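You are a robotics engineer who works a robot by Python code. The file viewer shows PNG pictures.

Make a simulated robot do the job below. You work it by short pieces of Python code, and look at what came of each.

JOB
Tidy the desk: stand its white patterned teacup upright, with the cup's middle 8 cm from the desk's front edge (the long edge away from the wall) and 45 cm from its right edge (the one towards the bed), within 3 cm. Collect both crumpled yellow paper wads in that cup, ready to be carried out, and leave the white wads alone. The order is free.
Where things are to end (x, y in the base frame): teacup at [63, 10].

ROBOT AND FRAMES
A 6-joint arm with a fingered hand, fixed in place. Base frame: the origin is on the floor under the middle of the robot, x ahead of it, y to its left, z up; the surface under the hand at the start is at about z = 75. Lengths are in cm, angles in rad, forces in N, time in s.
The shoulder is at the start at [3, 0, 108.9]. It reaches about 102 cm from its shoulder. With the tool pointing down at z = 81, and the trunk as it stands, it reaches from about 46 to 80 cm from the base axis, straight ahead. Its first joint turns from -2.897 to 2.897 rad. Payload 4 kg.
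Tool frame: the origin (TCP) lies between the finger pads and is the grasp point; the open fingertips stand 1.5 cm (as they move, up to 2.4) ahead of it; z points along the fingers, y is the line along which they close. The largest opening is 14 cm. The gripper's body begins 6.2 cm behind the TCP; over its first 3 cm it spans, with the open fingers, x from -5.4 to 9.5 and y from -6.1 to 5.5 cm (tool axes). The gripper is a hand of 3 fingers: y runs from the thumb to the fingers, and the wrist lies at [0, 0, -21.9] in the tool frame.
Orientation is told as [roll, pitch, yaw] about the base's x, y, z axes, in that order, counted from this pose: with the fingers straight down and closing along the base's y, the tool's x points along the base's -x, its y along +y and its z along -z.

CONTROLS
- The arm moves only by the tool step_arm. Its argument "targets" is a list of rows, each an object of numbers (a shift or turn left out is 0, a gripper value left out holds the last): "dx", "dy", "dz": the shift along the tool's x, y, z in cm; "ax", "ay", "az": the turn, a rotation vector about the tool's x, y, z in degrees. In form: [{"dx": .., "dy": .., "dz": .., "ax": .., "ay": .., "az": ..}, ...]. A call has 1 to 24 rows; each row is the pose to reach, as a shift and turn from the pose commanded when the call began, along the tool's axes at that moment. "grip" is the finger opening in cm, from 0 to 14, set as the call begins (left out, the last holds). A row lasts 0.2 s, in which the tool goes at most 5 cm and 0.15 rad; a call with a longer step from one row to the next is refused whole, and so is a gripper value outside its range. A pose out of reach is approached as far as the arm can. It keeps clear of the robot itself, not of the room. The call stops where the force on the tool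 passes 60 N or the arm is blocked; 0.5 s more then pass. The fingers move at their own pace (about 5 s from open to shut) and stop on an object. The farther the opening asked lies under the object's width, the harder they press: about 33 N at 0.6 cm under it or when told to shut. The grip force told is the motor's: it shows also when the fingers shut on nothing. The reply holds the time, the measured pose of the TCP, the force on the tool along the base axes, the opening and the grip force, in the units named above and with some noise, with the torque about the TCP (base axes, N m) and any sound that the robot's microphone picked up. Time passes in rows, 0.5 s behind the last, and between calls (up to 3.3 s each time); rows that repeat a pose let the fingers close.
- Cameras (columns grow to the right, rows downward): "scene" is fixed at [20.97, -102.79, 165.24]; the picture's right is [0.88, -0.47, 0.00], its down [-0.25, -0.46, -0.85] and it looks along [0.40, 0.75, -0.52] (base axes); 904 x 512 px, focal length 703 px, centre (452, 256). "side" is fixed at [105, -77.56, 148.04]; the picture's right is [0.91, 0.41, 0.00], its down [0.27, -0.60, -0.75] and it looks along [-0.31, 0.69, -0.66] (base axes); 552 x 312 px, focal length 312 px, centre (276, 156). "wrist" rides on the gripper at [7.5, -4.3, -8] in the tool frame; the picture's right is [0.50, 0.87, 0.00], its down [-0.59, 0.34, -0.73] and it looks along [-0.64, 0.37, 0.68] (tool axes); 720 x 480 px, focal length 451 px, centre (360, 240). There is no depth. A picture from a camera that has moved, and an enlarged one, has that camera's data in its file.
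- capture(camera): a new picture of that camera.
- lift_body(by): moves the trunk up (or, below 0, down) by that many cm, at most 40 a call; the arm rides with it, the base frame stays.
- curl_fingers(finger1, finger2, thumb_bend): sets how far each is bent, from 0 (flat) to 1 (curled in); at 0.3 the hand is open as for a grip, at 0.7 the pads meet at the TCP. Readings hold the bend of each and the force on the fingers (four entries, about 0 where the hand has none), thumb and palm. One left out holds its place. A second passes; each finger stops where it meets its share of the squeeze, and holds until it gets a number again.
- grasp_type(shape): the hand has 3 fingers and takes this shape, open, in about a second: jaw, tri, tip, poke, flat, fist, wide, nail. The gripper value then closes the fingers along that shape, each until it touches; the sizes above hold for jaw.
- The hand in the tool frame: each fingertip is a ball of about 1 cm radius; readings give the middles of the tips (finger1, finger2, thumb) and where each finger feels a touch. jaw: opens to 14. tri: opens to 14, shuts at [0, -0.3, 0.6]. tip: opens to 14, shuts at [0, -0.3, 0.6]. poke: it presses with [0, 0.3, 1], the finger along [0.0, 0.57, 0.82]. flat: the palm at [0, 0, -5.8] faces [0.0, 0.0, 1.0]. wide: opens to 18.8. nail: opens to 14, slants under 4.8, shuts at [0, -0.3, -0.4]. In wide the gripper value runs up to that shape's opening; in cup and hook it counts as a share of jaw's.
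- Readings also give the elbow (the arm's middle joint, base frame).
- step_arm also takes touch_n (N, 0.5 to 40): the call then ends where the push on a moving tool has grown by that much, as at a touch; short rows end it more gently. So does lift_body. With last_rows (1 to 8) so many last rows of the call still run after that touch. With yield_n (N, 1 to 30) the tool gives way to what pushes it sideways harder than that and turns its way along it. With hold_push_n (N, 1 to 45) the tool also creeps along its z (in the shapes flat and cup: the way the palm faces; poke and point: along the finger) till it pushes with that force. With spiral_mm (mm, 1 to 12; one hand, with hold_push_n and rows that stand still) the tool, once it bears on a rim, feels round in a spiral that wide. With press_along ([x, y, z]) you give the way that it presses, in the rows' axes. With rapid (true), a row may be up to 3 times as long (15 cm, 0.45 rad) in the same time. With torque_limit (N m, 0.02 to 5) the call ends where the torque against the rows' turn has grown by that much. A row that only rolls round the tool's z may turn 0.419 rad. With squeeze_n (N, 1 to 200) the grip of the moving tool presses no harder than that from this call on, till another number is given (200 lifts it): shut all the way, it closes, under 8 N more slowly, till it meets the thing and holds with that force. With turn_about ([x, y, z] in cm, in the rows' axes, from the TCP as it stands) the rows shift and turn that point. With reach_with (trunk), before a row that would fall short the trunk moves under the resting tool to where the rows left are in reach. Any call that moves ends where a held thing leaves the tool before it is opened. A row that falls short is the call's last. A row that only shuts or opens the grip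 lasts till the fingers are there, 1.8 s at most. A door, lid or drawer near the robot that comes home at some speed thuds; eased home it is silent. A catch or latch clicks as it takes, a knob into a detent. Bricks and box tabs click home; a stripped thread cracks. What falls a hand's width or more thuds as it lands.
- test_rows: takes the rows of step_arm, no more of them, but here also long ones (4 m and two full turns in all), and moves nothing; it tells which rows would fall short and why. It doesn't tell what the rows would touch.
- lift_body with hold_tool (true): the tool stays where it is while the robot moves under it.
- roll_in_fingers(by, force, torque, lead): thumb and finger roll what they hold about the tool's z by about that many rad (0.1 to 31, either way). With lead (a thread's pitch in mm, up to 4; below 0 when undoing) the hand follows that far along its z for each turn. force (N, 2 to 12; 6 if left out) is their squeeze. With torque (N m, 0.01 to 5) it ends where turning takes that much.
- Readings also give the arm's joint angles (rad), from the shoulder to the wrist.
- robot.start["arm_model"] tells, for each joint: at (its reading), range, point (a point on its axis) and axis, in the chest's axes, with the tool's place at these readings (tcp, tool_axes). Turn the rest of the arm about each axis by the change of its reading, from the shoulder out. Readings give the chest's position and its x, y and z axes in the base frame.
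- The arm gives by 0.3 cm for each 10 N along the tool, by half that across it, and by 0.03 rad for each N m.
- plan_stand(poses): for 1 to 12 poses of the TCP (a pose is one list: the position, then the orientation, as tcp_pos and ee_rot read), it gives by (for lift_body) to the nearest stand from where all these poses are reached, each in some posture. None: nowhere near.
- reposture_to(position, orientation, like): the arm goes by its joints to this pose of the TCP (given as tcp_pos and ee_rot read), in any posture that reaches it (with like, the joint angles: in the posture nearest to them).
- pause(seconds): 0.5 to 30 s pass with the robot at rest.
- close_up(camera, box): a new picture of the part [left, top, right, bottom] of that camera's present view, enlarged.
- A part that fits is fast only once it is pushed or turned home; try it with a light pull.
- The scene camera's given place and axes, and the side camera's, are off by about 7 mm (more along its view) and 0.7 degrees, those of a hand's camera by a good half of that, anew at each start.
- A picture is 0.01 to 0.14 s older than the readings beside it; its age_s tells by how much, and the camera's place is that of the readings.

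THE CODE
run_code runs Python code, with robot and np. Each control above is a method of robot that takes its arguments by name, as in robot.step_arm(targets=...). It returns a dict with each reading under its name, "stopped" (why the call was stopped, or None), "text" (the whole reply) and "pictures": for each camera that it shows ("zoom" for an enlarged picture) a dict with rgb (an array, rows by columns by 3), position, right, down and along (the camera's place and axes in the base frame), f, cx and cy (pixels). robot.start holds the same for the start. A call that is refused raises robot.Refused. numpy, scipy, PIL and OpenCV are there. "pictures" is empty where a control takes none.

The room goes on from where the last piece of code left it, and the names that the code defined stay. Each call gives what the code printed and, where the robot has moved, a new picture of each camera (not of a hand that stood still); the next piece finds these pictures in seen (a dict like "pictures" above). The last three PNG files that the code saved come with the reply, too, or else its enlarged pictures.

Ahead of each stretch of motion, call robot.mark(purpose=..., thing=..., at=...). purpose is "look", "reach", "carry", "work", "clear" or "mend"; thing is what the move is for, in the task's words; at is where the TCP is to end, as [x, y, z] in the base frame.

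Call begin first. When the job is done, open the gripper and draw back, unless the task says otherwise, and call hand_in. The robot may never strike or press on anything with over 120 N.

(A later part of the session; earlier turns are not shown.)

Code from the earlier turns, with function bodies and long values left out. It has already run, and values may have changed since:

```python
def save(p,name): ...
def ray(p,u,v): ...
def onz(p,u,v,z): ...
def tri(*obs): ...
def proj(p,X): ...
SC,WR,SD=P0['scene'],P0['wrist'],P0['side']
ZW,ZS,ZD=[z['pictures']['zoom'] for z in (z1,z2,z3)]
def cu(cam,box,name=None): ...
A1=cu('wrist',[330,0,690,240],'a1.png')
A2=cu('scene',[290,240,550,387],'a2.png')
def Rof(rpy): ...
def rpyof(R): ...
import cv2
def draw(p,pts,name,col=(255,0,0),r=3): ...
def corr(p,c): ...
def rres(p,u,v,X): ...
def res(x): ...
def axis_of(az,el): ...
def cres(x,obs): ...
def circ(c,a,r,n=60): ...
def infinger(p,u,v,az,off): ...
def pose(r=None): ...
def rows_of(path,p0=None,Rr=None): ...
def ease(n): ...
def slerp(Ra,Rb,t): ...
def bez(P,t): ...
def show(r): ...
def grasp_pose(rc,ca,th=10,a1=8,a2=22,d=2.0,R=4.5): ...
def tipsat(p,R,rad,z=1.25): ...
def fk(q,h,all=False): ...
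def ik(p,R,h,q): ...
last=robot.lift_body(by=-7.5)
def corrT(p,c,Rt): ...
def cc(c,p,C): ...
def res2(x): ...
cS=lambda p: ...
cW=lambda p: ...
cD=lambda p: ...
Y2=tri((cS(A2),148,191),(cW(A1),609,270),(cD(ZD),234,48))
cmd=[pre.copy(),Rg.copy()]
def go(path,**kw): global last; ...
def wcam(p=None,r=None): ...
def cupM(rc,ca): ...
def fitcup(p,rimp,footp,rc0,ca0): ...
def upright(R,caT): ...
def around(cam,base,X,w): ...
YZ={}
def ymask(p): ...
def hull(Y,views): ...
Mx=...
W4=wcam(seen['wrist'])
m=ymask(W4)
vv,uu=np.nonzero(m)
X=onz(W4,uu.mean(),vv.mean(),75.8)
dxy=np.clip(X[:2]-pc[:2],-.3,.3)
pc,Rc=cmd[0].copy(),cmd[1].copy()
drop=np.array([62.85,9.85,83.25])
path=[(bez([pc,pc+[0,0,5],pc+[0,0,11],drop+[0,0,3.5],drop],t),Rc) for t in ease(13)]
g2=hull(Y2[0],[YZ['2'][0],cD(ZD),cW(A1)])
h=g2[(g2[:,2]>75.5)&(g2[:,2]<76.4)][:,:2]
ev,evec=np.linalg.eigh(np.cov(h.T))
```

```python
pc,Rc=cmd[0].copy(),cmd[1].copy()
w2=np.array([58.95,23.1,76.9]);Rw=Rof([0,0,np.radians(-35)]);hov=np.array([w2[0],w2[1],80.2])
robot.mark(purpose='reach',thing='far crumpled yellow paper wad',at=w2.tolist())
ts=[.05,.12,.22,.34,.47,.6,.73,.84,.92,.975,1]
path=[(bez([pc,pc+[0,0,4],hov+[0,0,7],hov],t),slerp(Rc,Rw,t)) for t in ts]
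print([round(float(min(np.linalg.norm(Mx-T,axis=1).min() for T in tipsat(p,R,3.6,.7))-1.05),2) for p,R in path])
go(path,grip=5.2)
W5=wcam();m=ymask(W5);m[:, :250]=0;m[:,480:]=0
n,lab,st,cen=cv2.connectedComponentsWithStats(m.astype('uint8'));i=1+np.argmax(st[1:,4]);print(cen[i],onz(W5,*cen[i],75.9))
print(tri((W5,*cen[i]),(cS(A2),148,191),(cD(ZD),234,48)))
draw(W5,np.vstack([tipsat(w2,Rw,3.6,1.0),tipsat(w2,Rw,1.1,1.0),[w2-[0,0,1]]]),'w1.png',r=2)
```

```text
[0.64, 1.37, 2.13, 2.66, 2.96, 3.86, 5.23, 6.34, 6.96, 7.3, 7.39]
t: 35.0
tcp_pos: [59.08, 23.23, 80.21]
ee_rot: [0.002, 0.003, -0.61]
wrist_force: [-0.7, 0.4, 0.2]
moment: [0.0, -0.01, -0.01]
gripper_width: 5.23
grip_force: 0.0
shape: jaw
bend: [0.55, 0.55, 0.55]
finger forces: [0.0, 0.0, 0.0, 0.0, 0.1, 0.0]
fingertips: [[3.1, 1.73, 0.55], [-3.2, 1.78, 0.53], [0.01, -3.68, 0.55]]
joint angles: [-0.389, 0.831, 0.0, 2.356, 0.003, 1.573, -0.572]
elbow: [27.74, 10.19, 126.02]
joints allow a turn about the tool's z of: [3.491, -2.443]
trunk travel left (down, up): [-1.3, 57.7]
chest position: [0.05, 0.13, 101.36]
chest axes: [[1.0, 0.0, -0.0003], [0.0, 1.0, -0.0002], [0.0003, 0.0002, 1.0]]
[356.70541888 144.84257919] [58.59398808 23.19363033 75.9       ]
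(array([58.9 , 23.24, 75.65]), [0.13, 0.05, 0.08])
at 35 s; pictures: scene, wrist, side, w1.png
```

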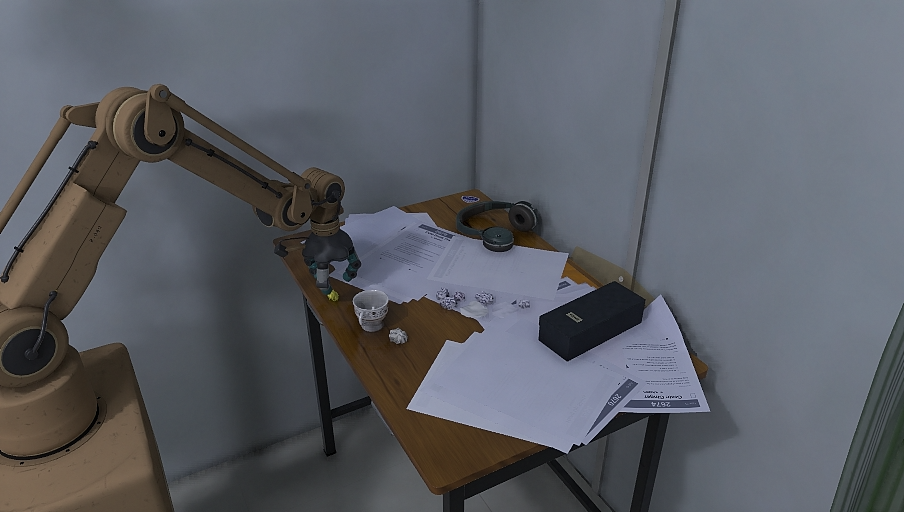

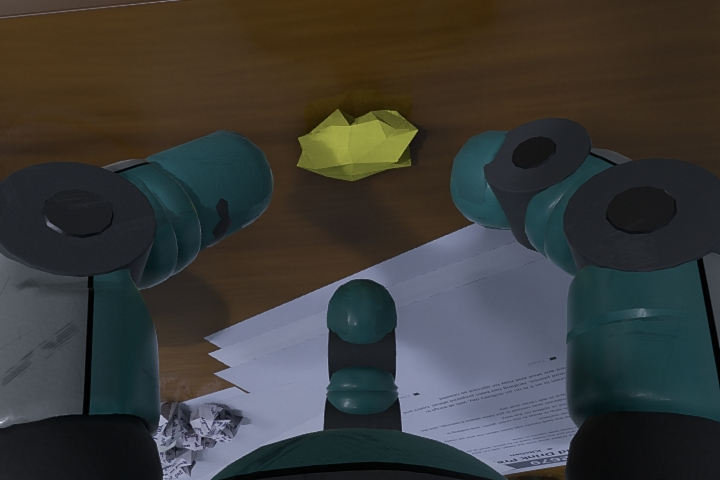

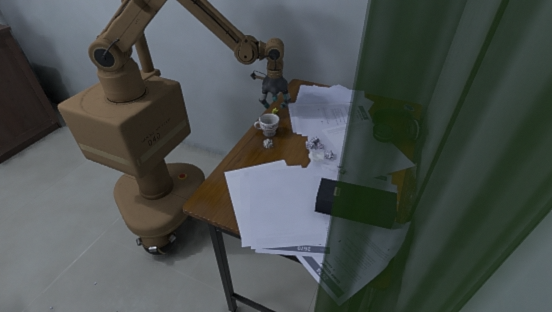

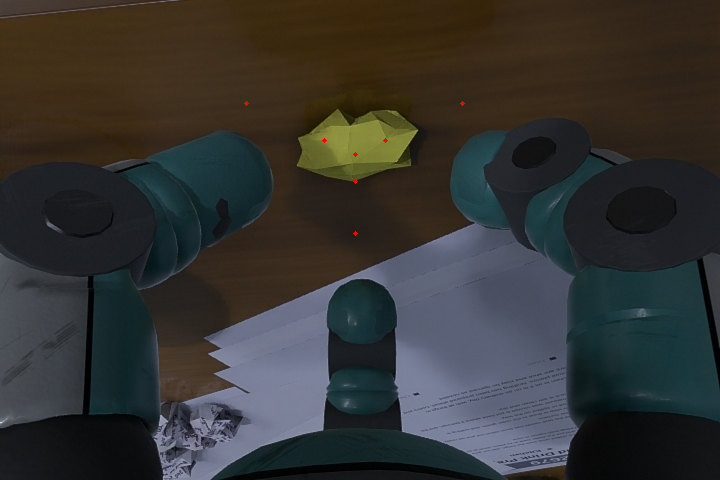

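```python
w2=np.array([58.76,23.12,76.88]);pc,Rc=cmd[0].copy(),cmd[1].copy();Rw=Rof([0,0,np.radians(-30)])
go([(pc+(w2-pc)*t,slerp(Rc,Rw,t)) for t in [.14,.29,.44,.59,.74,.87,.96,1]],grip=4.8,touch_n=3)
if last['tcp_pos'][2]<77.15:
    go([(cmd[0].copy(),cmd[1].copy())],grip=0,squeeze_n=5)
_=cu('scene',[290,250,390,320],'k1.png')
```

```text
t: 36.8
tcp_pos: [58.95, 23.27, 77.0]
ee_rot: [-0.001, 0.006, -0.527]
wrist_force: [0.2, -0.4, 0.3]
moment: [0.02, -0.01, 0.01]
gripper_width: 4.59
grip_force: 0.1
shape: jaw
bend: [0.56, 0.56, 0.57]
finger forces: [0.1, 0.0, 0.0, 0.1, 0.0, 0.0]
fingertips: [[3.03, 1.75, 0.56], [-3.0, 1.7, 0.62], [0.03, -3.46, 0.55]]
joint angles: [-0.393, 0.894, 0.0, 2.421, 0.003, 1.573, -0.653]
elbow: [29.22, 10.76, 124.4]
joints allow a turn about the tool's z of: [3.665, -2.269]
trunk travel left (down, up): [-1.3, 57.7]
chest position: [0.06, 0.13, 101.35]
chest axes: [[1.0, 0.0, -0.0004], [0.0, 1.0, -0.0002], [0.0004, 0.0002, 1.0]]
t: 38.5
tcp_pos: [58.84, 23.17, 77.08]
ee_rot: [-0.001, 0.006, -0.527]
wrist_force: [-1.9, -1.5, 2.2]
mean force: [-0.19, -0.08, 0.99]
moment: [-0.02, 0.03, 0.01]
gripper_width: 2.34
grip_force: 4.5
shape: jaw
bend: [0.7, 0.68, 0.64]
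finger forces: [2.0, 4.6, 0.0, 0.0, 3.9, 0.1]
fingertips: [[1.77, 1.09, 0.37], [-1.93, 1.09, 0.57], [-0.06, -1.95, 0.5]]
touch: [[1.04, 1.15, 0.97], [-1.21, 0.8, 0.85], [-0.24, -1.28, 1.03]]
joint angles: [-0.391, 0.894, 0.0, 2.419, 0.003, 1.574, -0.653]
elbow: [29.22, 10.76, 124.4]
joints allow a turn about the tool's z of: [3.665, -2.269]
trunk travel left (down, up): [-1.3, 57.7]
chest position: [0.04, 0.12, 101.35]
chest axes: [[1.0, 0.0, -0.0001], [0.0, 1.0, -0.0001], [0.0001, 0.0001, 1.0]]
at 39 s; pictures: scene, wrist, side, k1.png
```

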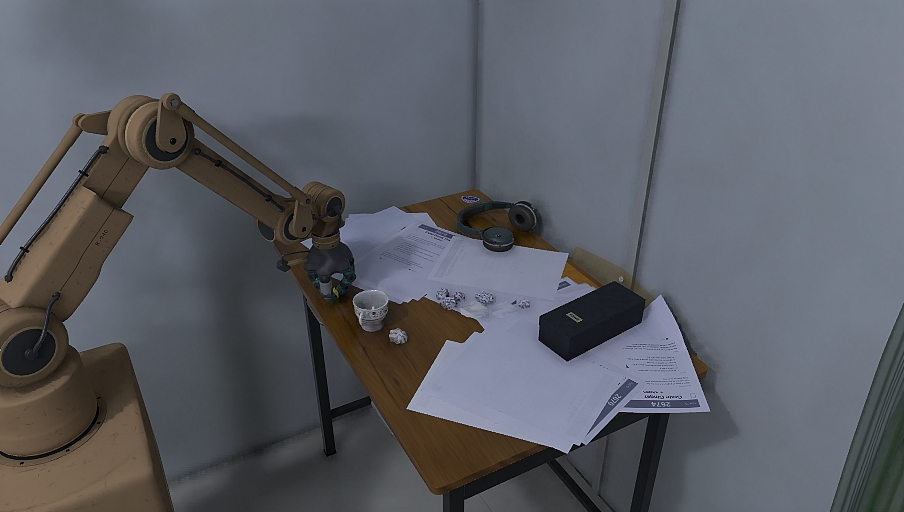

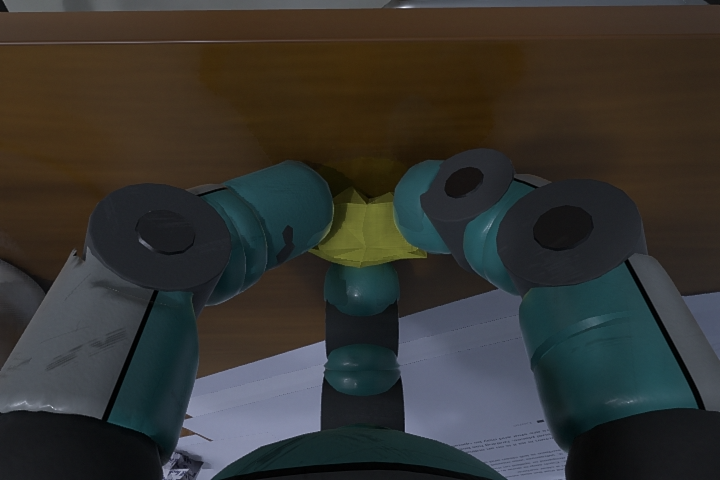

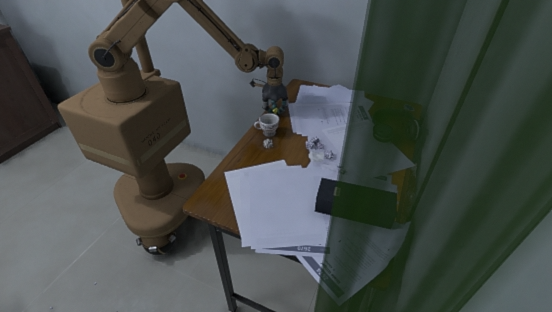

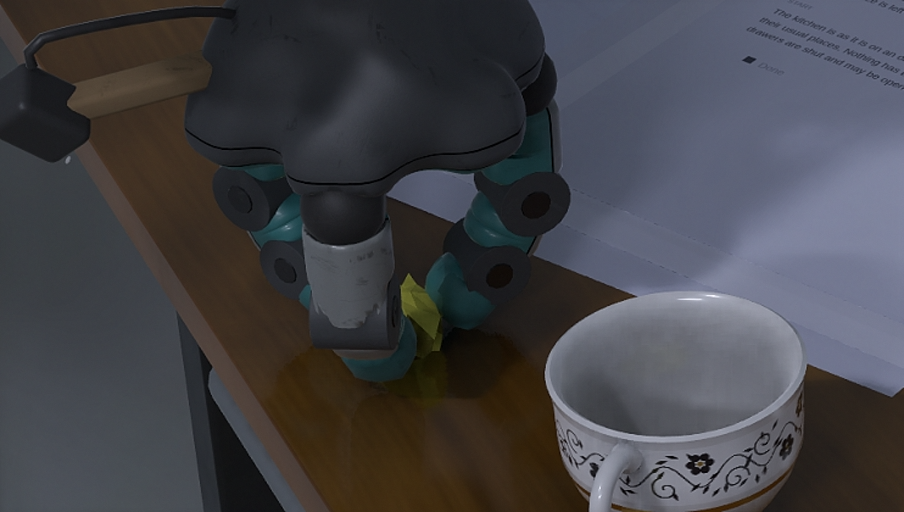

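```python
pc,Rc=cmd[0].copy(),cmd[1].copy()
drop=np.array([62.8,9.8,83.3])
robot.mark(purpose='carry',thing='far crumpled yellow paper wad',at=drop.tolist())
path=[(bez([pc,pc+[0,0,4],pc+[0,-1,10],drop+[0,0,4],drop],t),Rc) for t in ease(14)]
print([round(float(min(np.linalg.norm(Mx-T,axis=1).min() for T in np.vstack([tipsat(p,R,2,.9),tipsat(p,R,3.2,-.6),[p-[0,0,1.3]]]))-1.2),2) for p,R in path])
go(path)
_=cu('side',[235,95,305,145],'k2.png')
```

```text
[7.49, 7.37, 7.13, 6.61, 5.9, 5.04, 3.71, 2.5, 1.82, 1.83, 1.41, 1.1, 0.71, 0.56]
t: 41.8
tcp_pos: [63.0, 9.8, 83.22]
ee_rot: [-0.001, 0.006, -0.527]
wrist_force: [0.1, -0.3, -0.8]
moment: [-0.01, -0.03, 0.03]
gripper_width: 2.19
grip_force: 3.3
shape: jaw
bend: [0.69, 0.7, 0.64]
finger forces: [1.6, 1.1, 0.1, 0.1, 0.7, 0.0]
fingertips: [[1.79, 1.04, 0.29], [-1.55, 0.94, 0.44], [0.02, -1.78, 0.36]]
touch: [[1.16, 1.46, 1.55], [-0.97, 0.68, 0.9], [-0.17, -1.04, 0.9]]
joint angles: [-0.161, 0.778, 0.0, 2.29, 0.003, 1.574, -0.885]
elbow: [28.02, 4.06, 127.39]
joints allow a turn about the tool's z of: [3.84, -2.094]
trunk travel left (down, up): [-1.3, 57.7]
chest position: [0.06, 0.12, 101.35]
chest axes: [[1.0, 0.0, -0.0004], [0.0, 1.0, -0.0001], [0.0004, 0.0001, 1.0]]
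at 42 s; pictures: scene, wrist, side, k2.png
```

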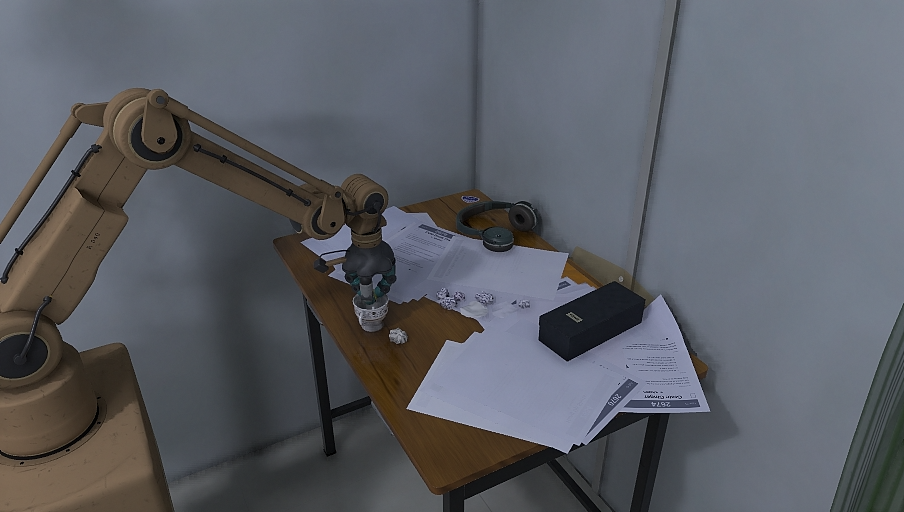

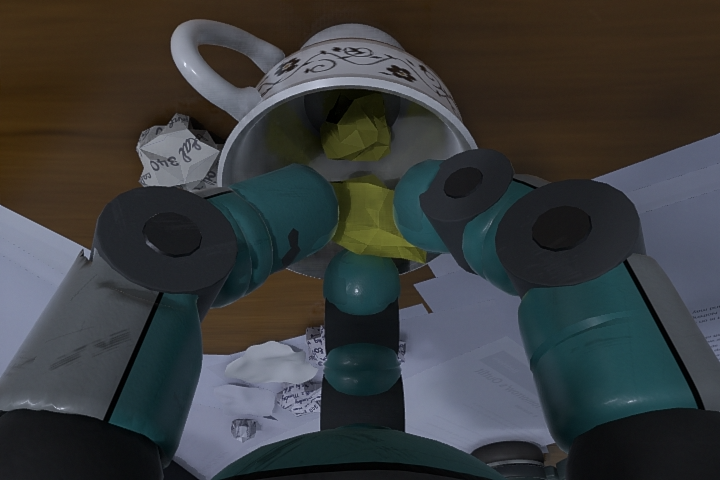

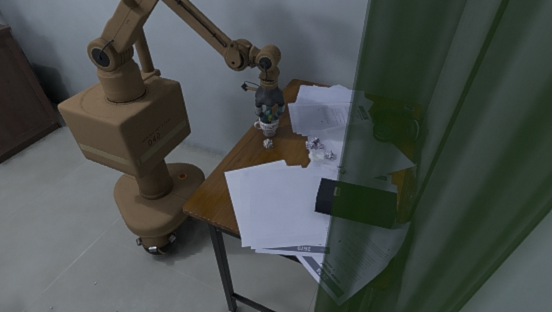

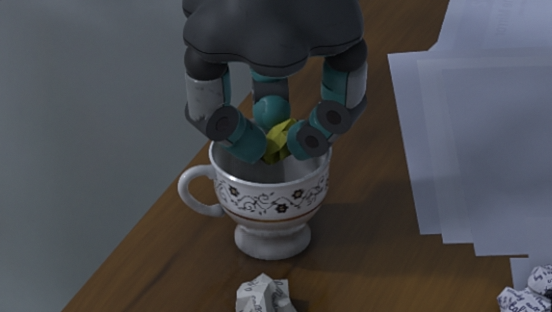

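```python
robot.mark(purpose='clear',thing='far crumpled yellow paper wad',at=drop.tolist())
go([(drop,Rc)],grip=3.6)
```

```text
t: 42.8
tcp_pos: [62.98, 9.81, 83.24]
ee_rot: [-0.001, 0.006, -0.527]
wrist_force: [-0.3, -0.1, 0.5]
mean force: [-0.04, -0.03, 0.07]
moment: [-0.02, 0.02, 0.01]
gripper_width: 3.59
grip_force: 0.0
shape: jaw
bend: [0.6, 0.6, 0.6]
finger forces: [0.0, 0.0, 0.0, 0.1, 0.1, 0.0]
fingertips: [[2.44, 1.38, 0.51], [-2.44, 1.4, 0.57], [-0.02, -2.83, 0.5]]
joint angles: [-0.161, 0.778, 0.0, 2.29, 0.003, 1.574, -0.885]
elbow: [28.02, 4.06, 127.39]
joints allow a turn about the tool's z of: [3.84, -2.094]
trunk travel left (down, up): [-1.3, 57.7]
chest position: [0.05, 0.12, 101.35]
chest axes: [[1.0, 0.0, -0.0003], [0.0, 1.0, -0.0001], [0.0003, 0.0001, 1.0]]
at 43 s; pictures: scene, wrist, side
```

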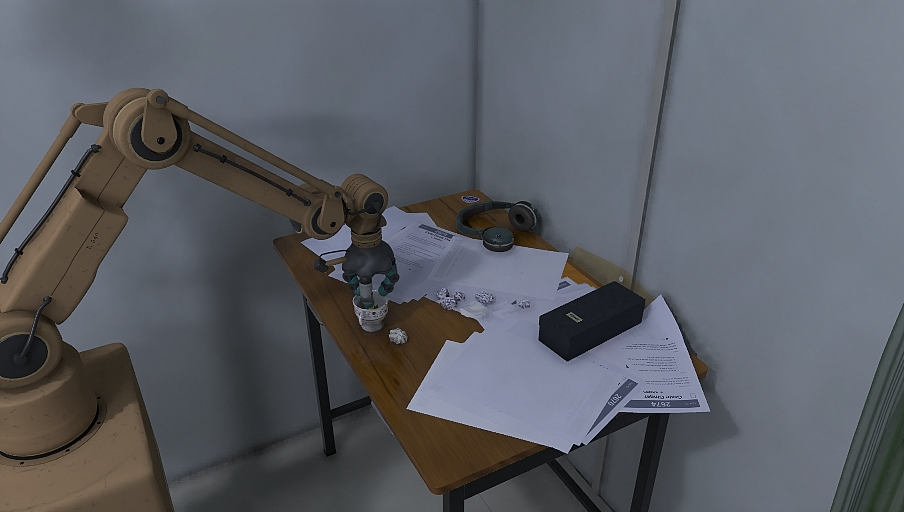

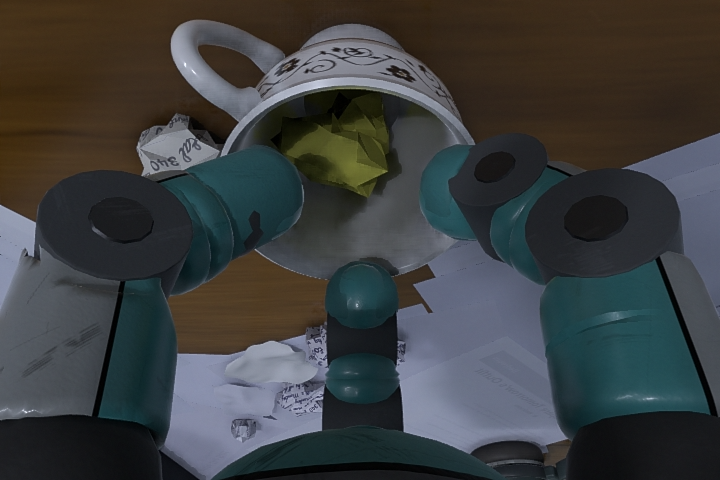

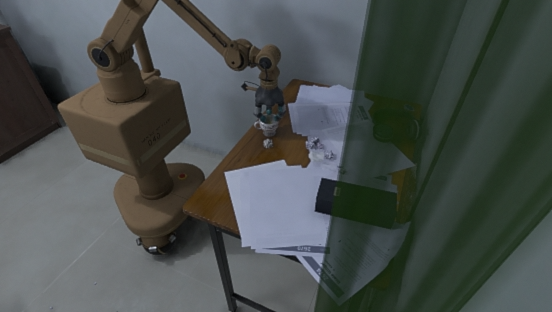

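```python
pc,Rc=cmd[0].copy(),cmd[1].copy();end=np.array([57,9.8,101.])
robot.mark(purpose='clear',thing='white patterned teacup',at=end.tolist())
ts=[.03,.08,.15,.24,.34,.45,.56,.67,.77,.86,.93,.98,1]
go([(bez([pc,pc+[0,0,11],end],t),Rc) for t in ts],grip=12)
E1=cS(cu('scene',[290,240,550,387]));save(E1,'e1.png')
Wf=wcam();u,v=proj(Wf,[63,10,79]);E2=wcam(cu('wrist',[float(u-105),max(0.,float(v-70)),float(u+105),max(0.,float(v-70))+140]))
draw(E2,cupM(np.array([63,9.9,81.4]),np.array([0,0,1.]))[:90],'e2.png',r=1)
E3=cD(cu('side',[235,100,335,175]));draw(E3,cupM(np.array([63,9.9,81.4]),np.array([0,0,1.]))[::4],'e3.png',r=1)
for uv in [(432,492),(708,372)]: print(onz(cS(SC),*uv,75).round(1))
```

```text
t: 45.8
tcp_pos: [57.33, 9.75, 100.89]
ee_rot: [-0.001, 0.006, -0.527]
wrist_force: [0.1, 0.5, 0.1]
moment: [-0.04, 0.02, -0.01]
gripper_width: 12.06
grip_force: 0.0
shape: jaw
bend: [0.36, 0.36, 0.36]
finger forces: [0.0, 0.0, 0.0, 0.0, 0.0, 0.0]
fingertips: [[6.01, 3.49, 0.63], [-6.02, 3.53, 0.65], [-0.03, -7.09, 0.6]]
joint angles: [-0.176, 0.387, 0.0, 1.943, 0.003, 1.574, -0.869]
elbow: [16.53, 2.46, 135.31]
joints allow a turn about the tool's z of: [3.84, -2.094]
trunk travel left (down, up): [-1.3, 57.7]
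chest position: [0.05, 0.12, 101.35]
chest axes: [[1.0, 0.0, -0.0003], [0.0, 1.0, -0.0001], [0.0003, 0.0001, 1.0]]
[ 54. -35.  75.]
[113.9 -34.8  75. ]
at 46 s; pictures: scene, wrist, side, e1.png, e2.png, e3.png
```

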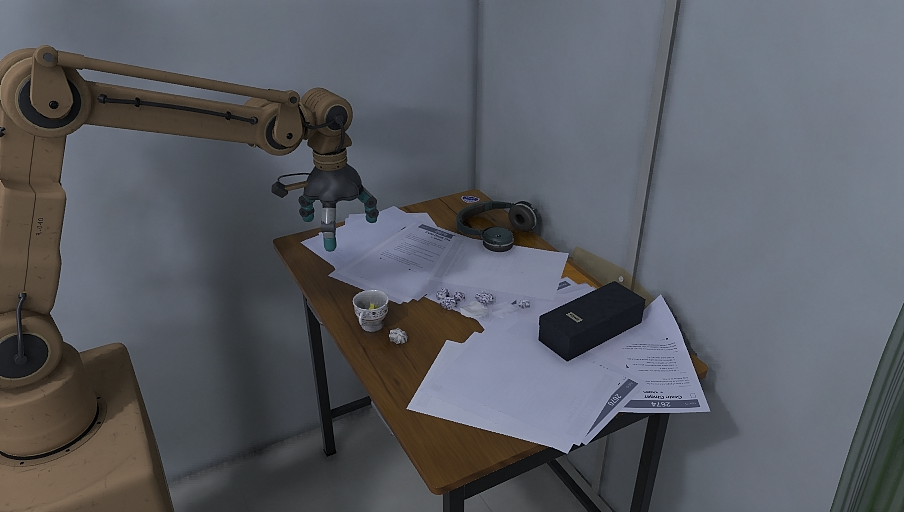

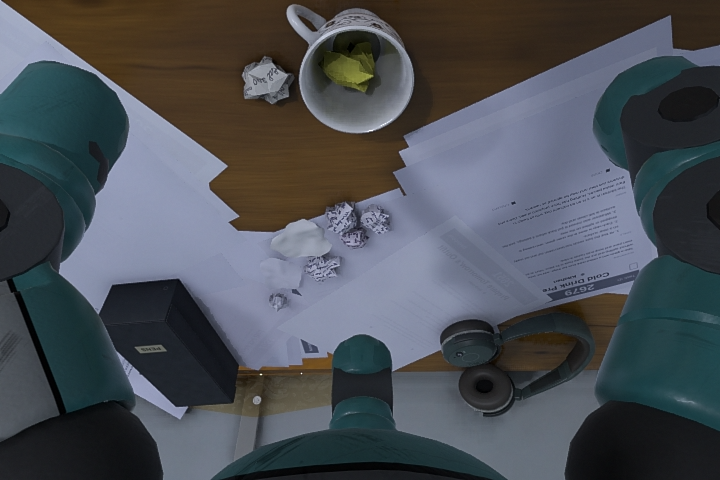

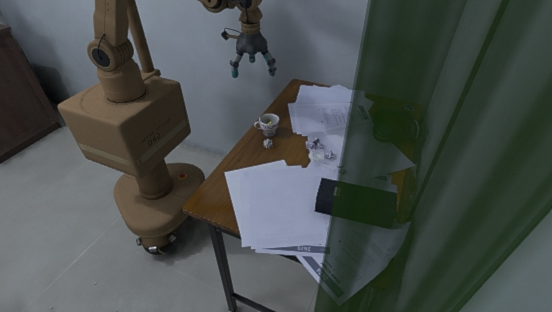

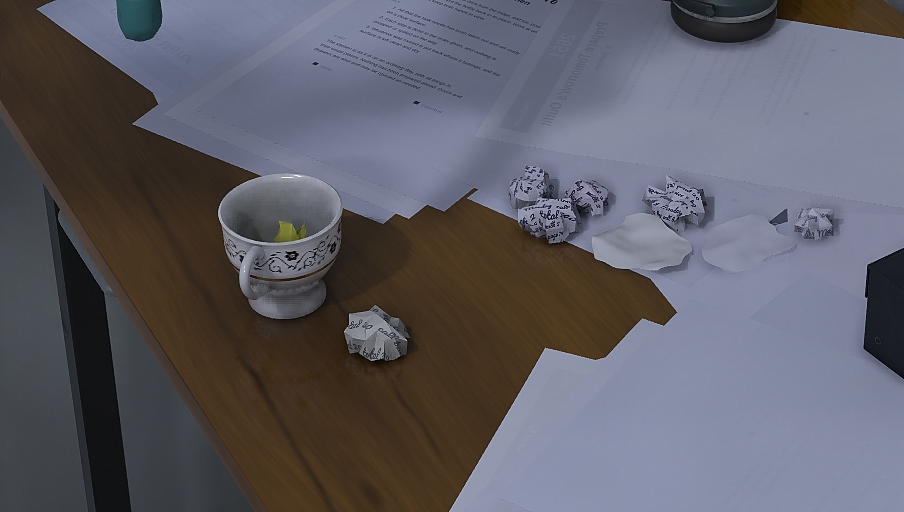

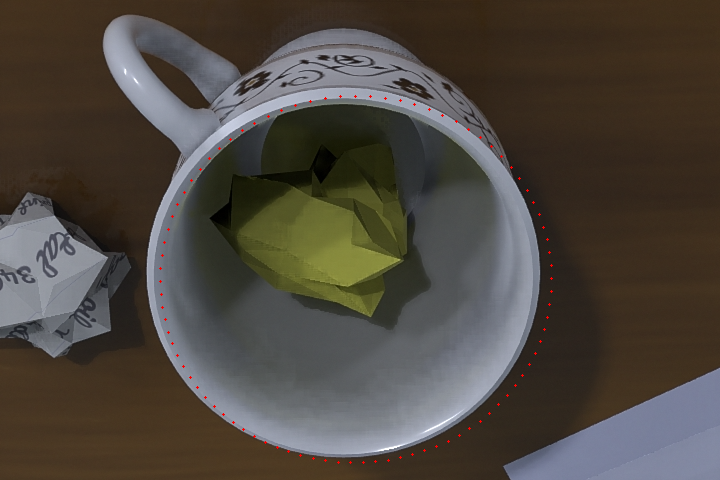

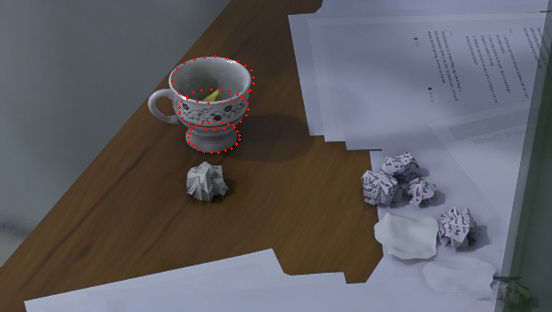

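Request:
hand_in()

```text
Handed in.
```

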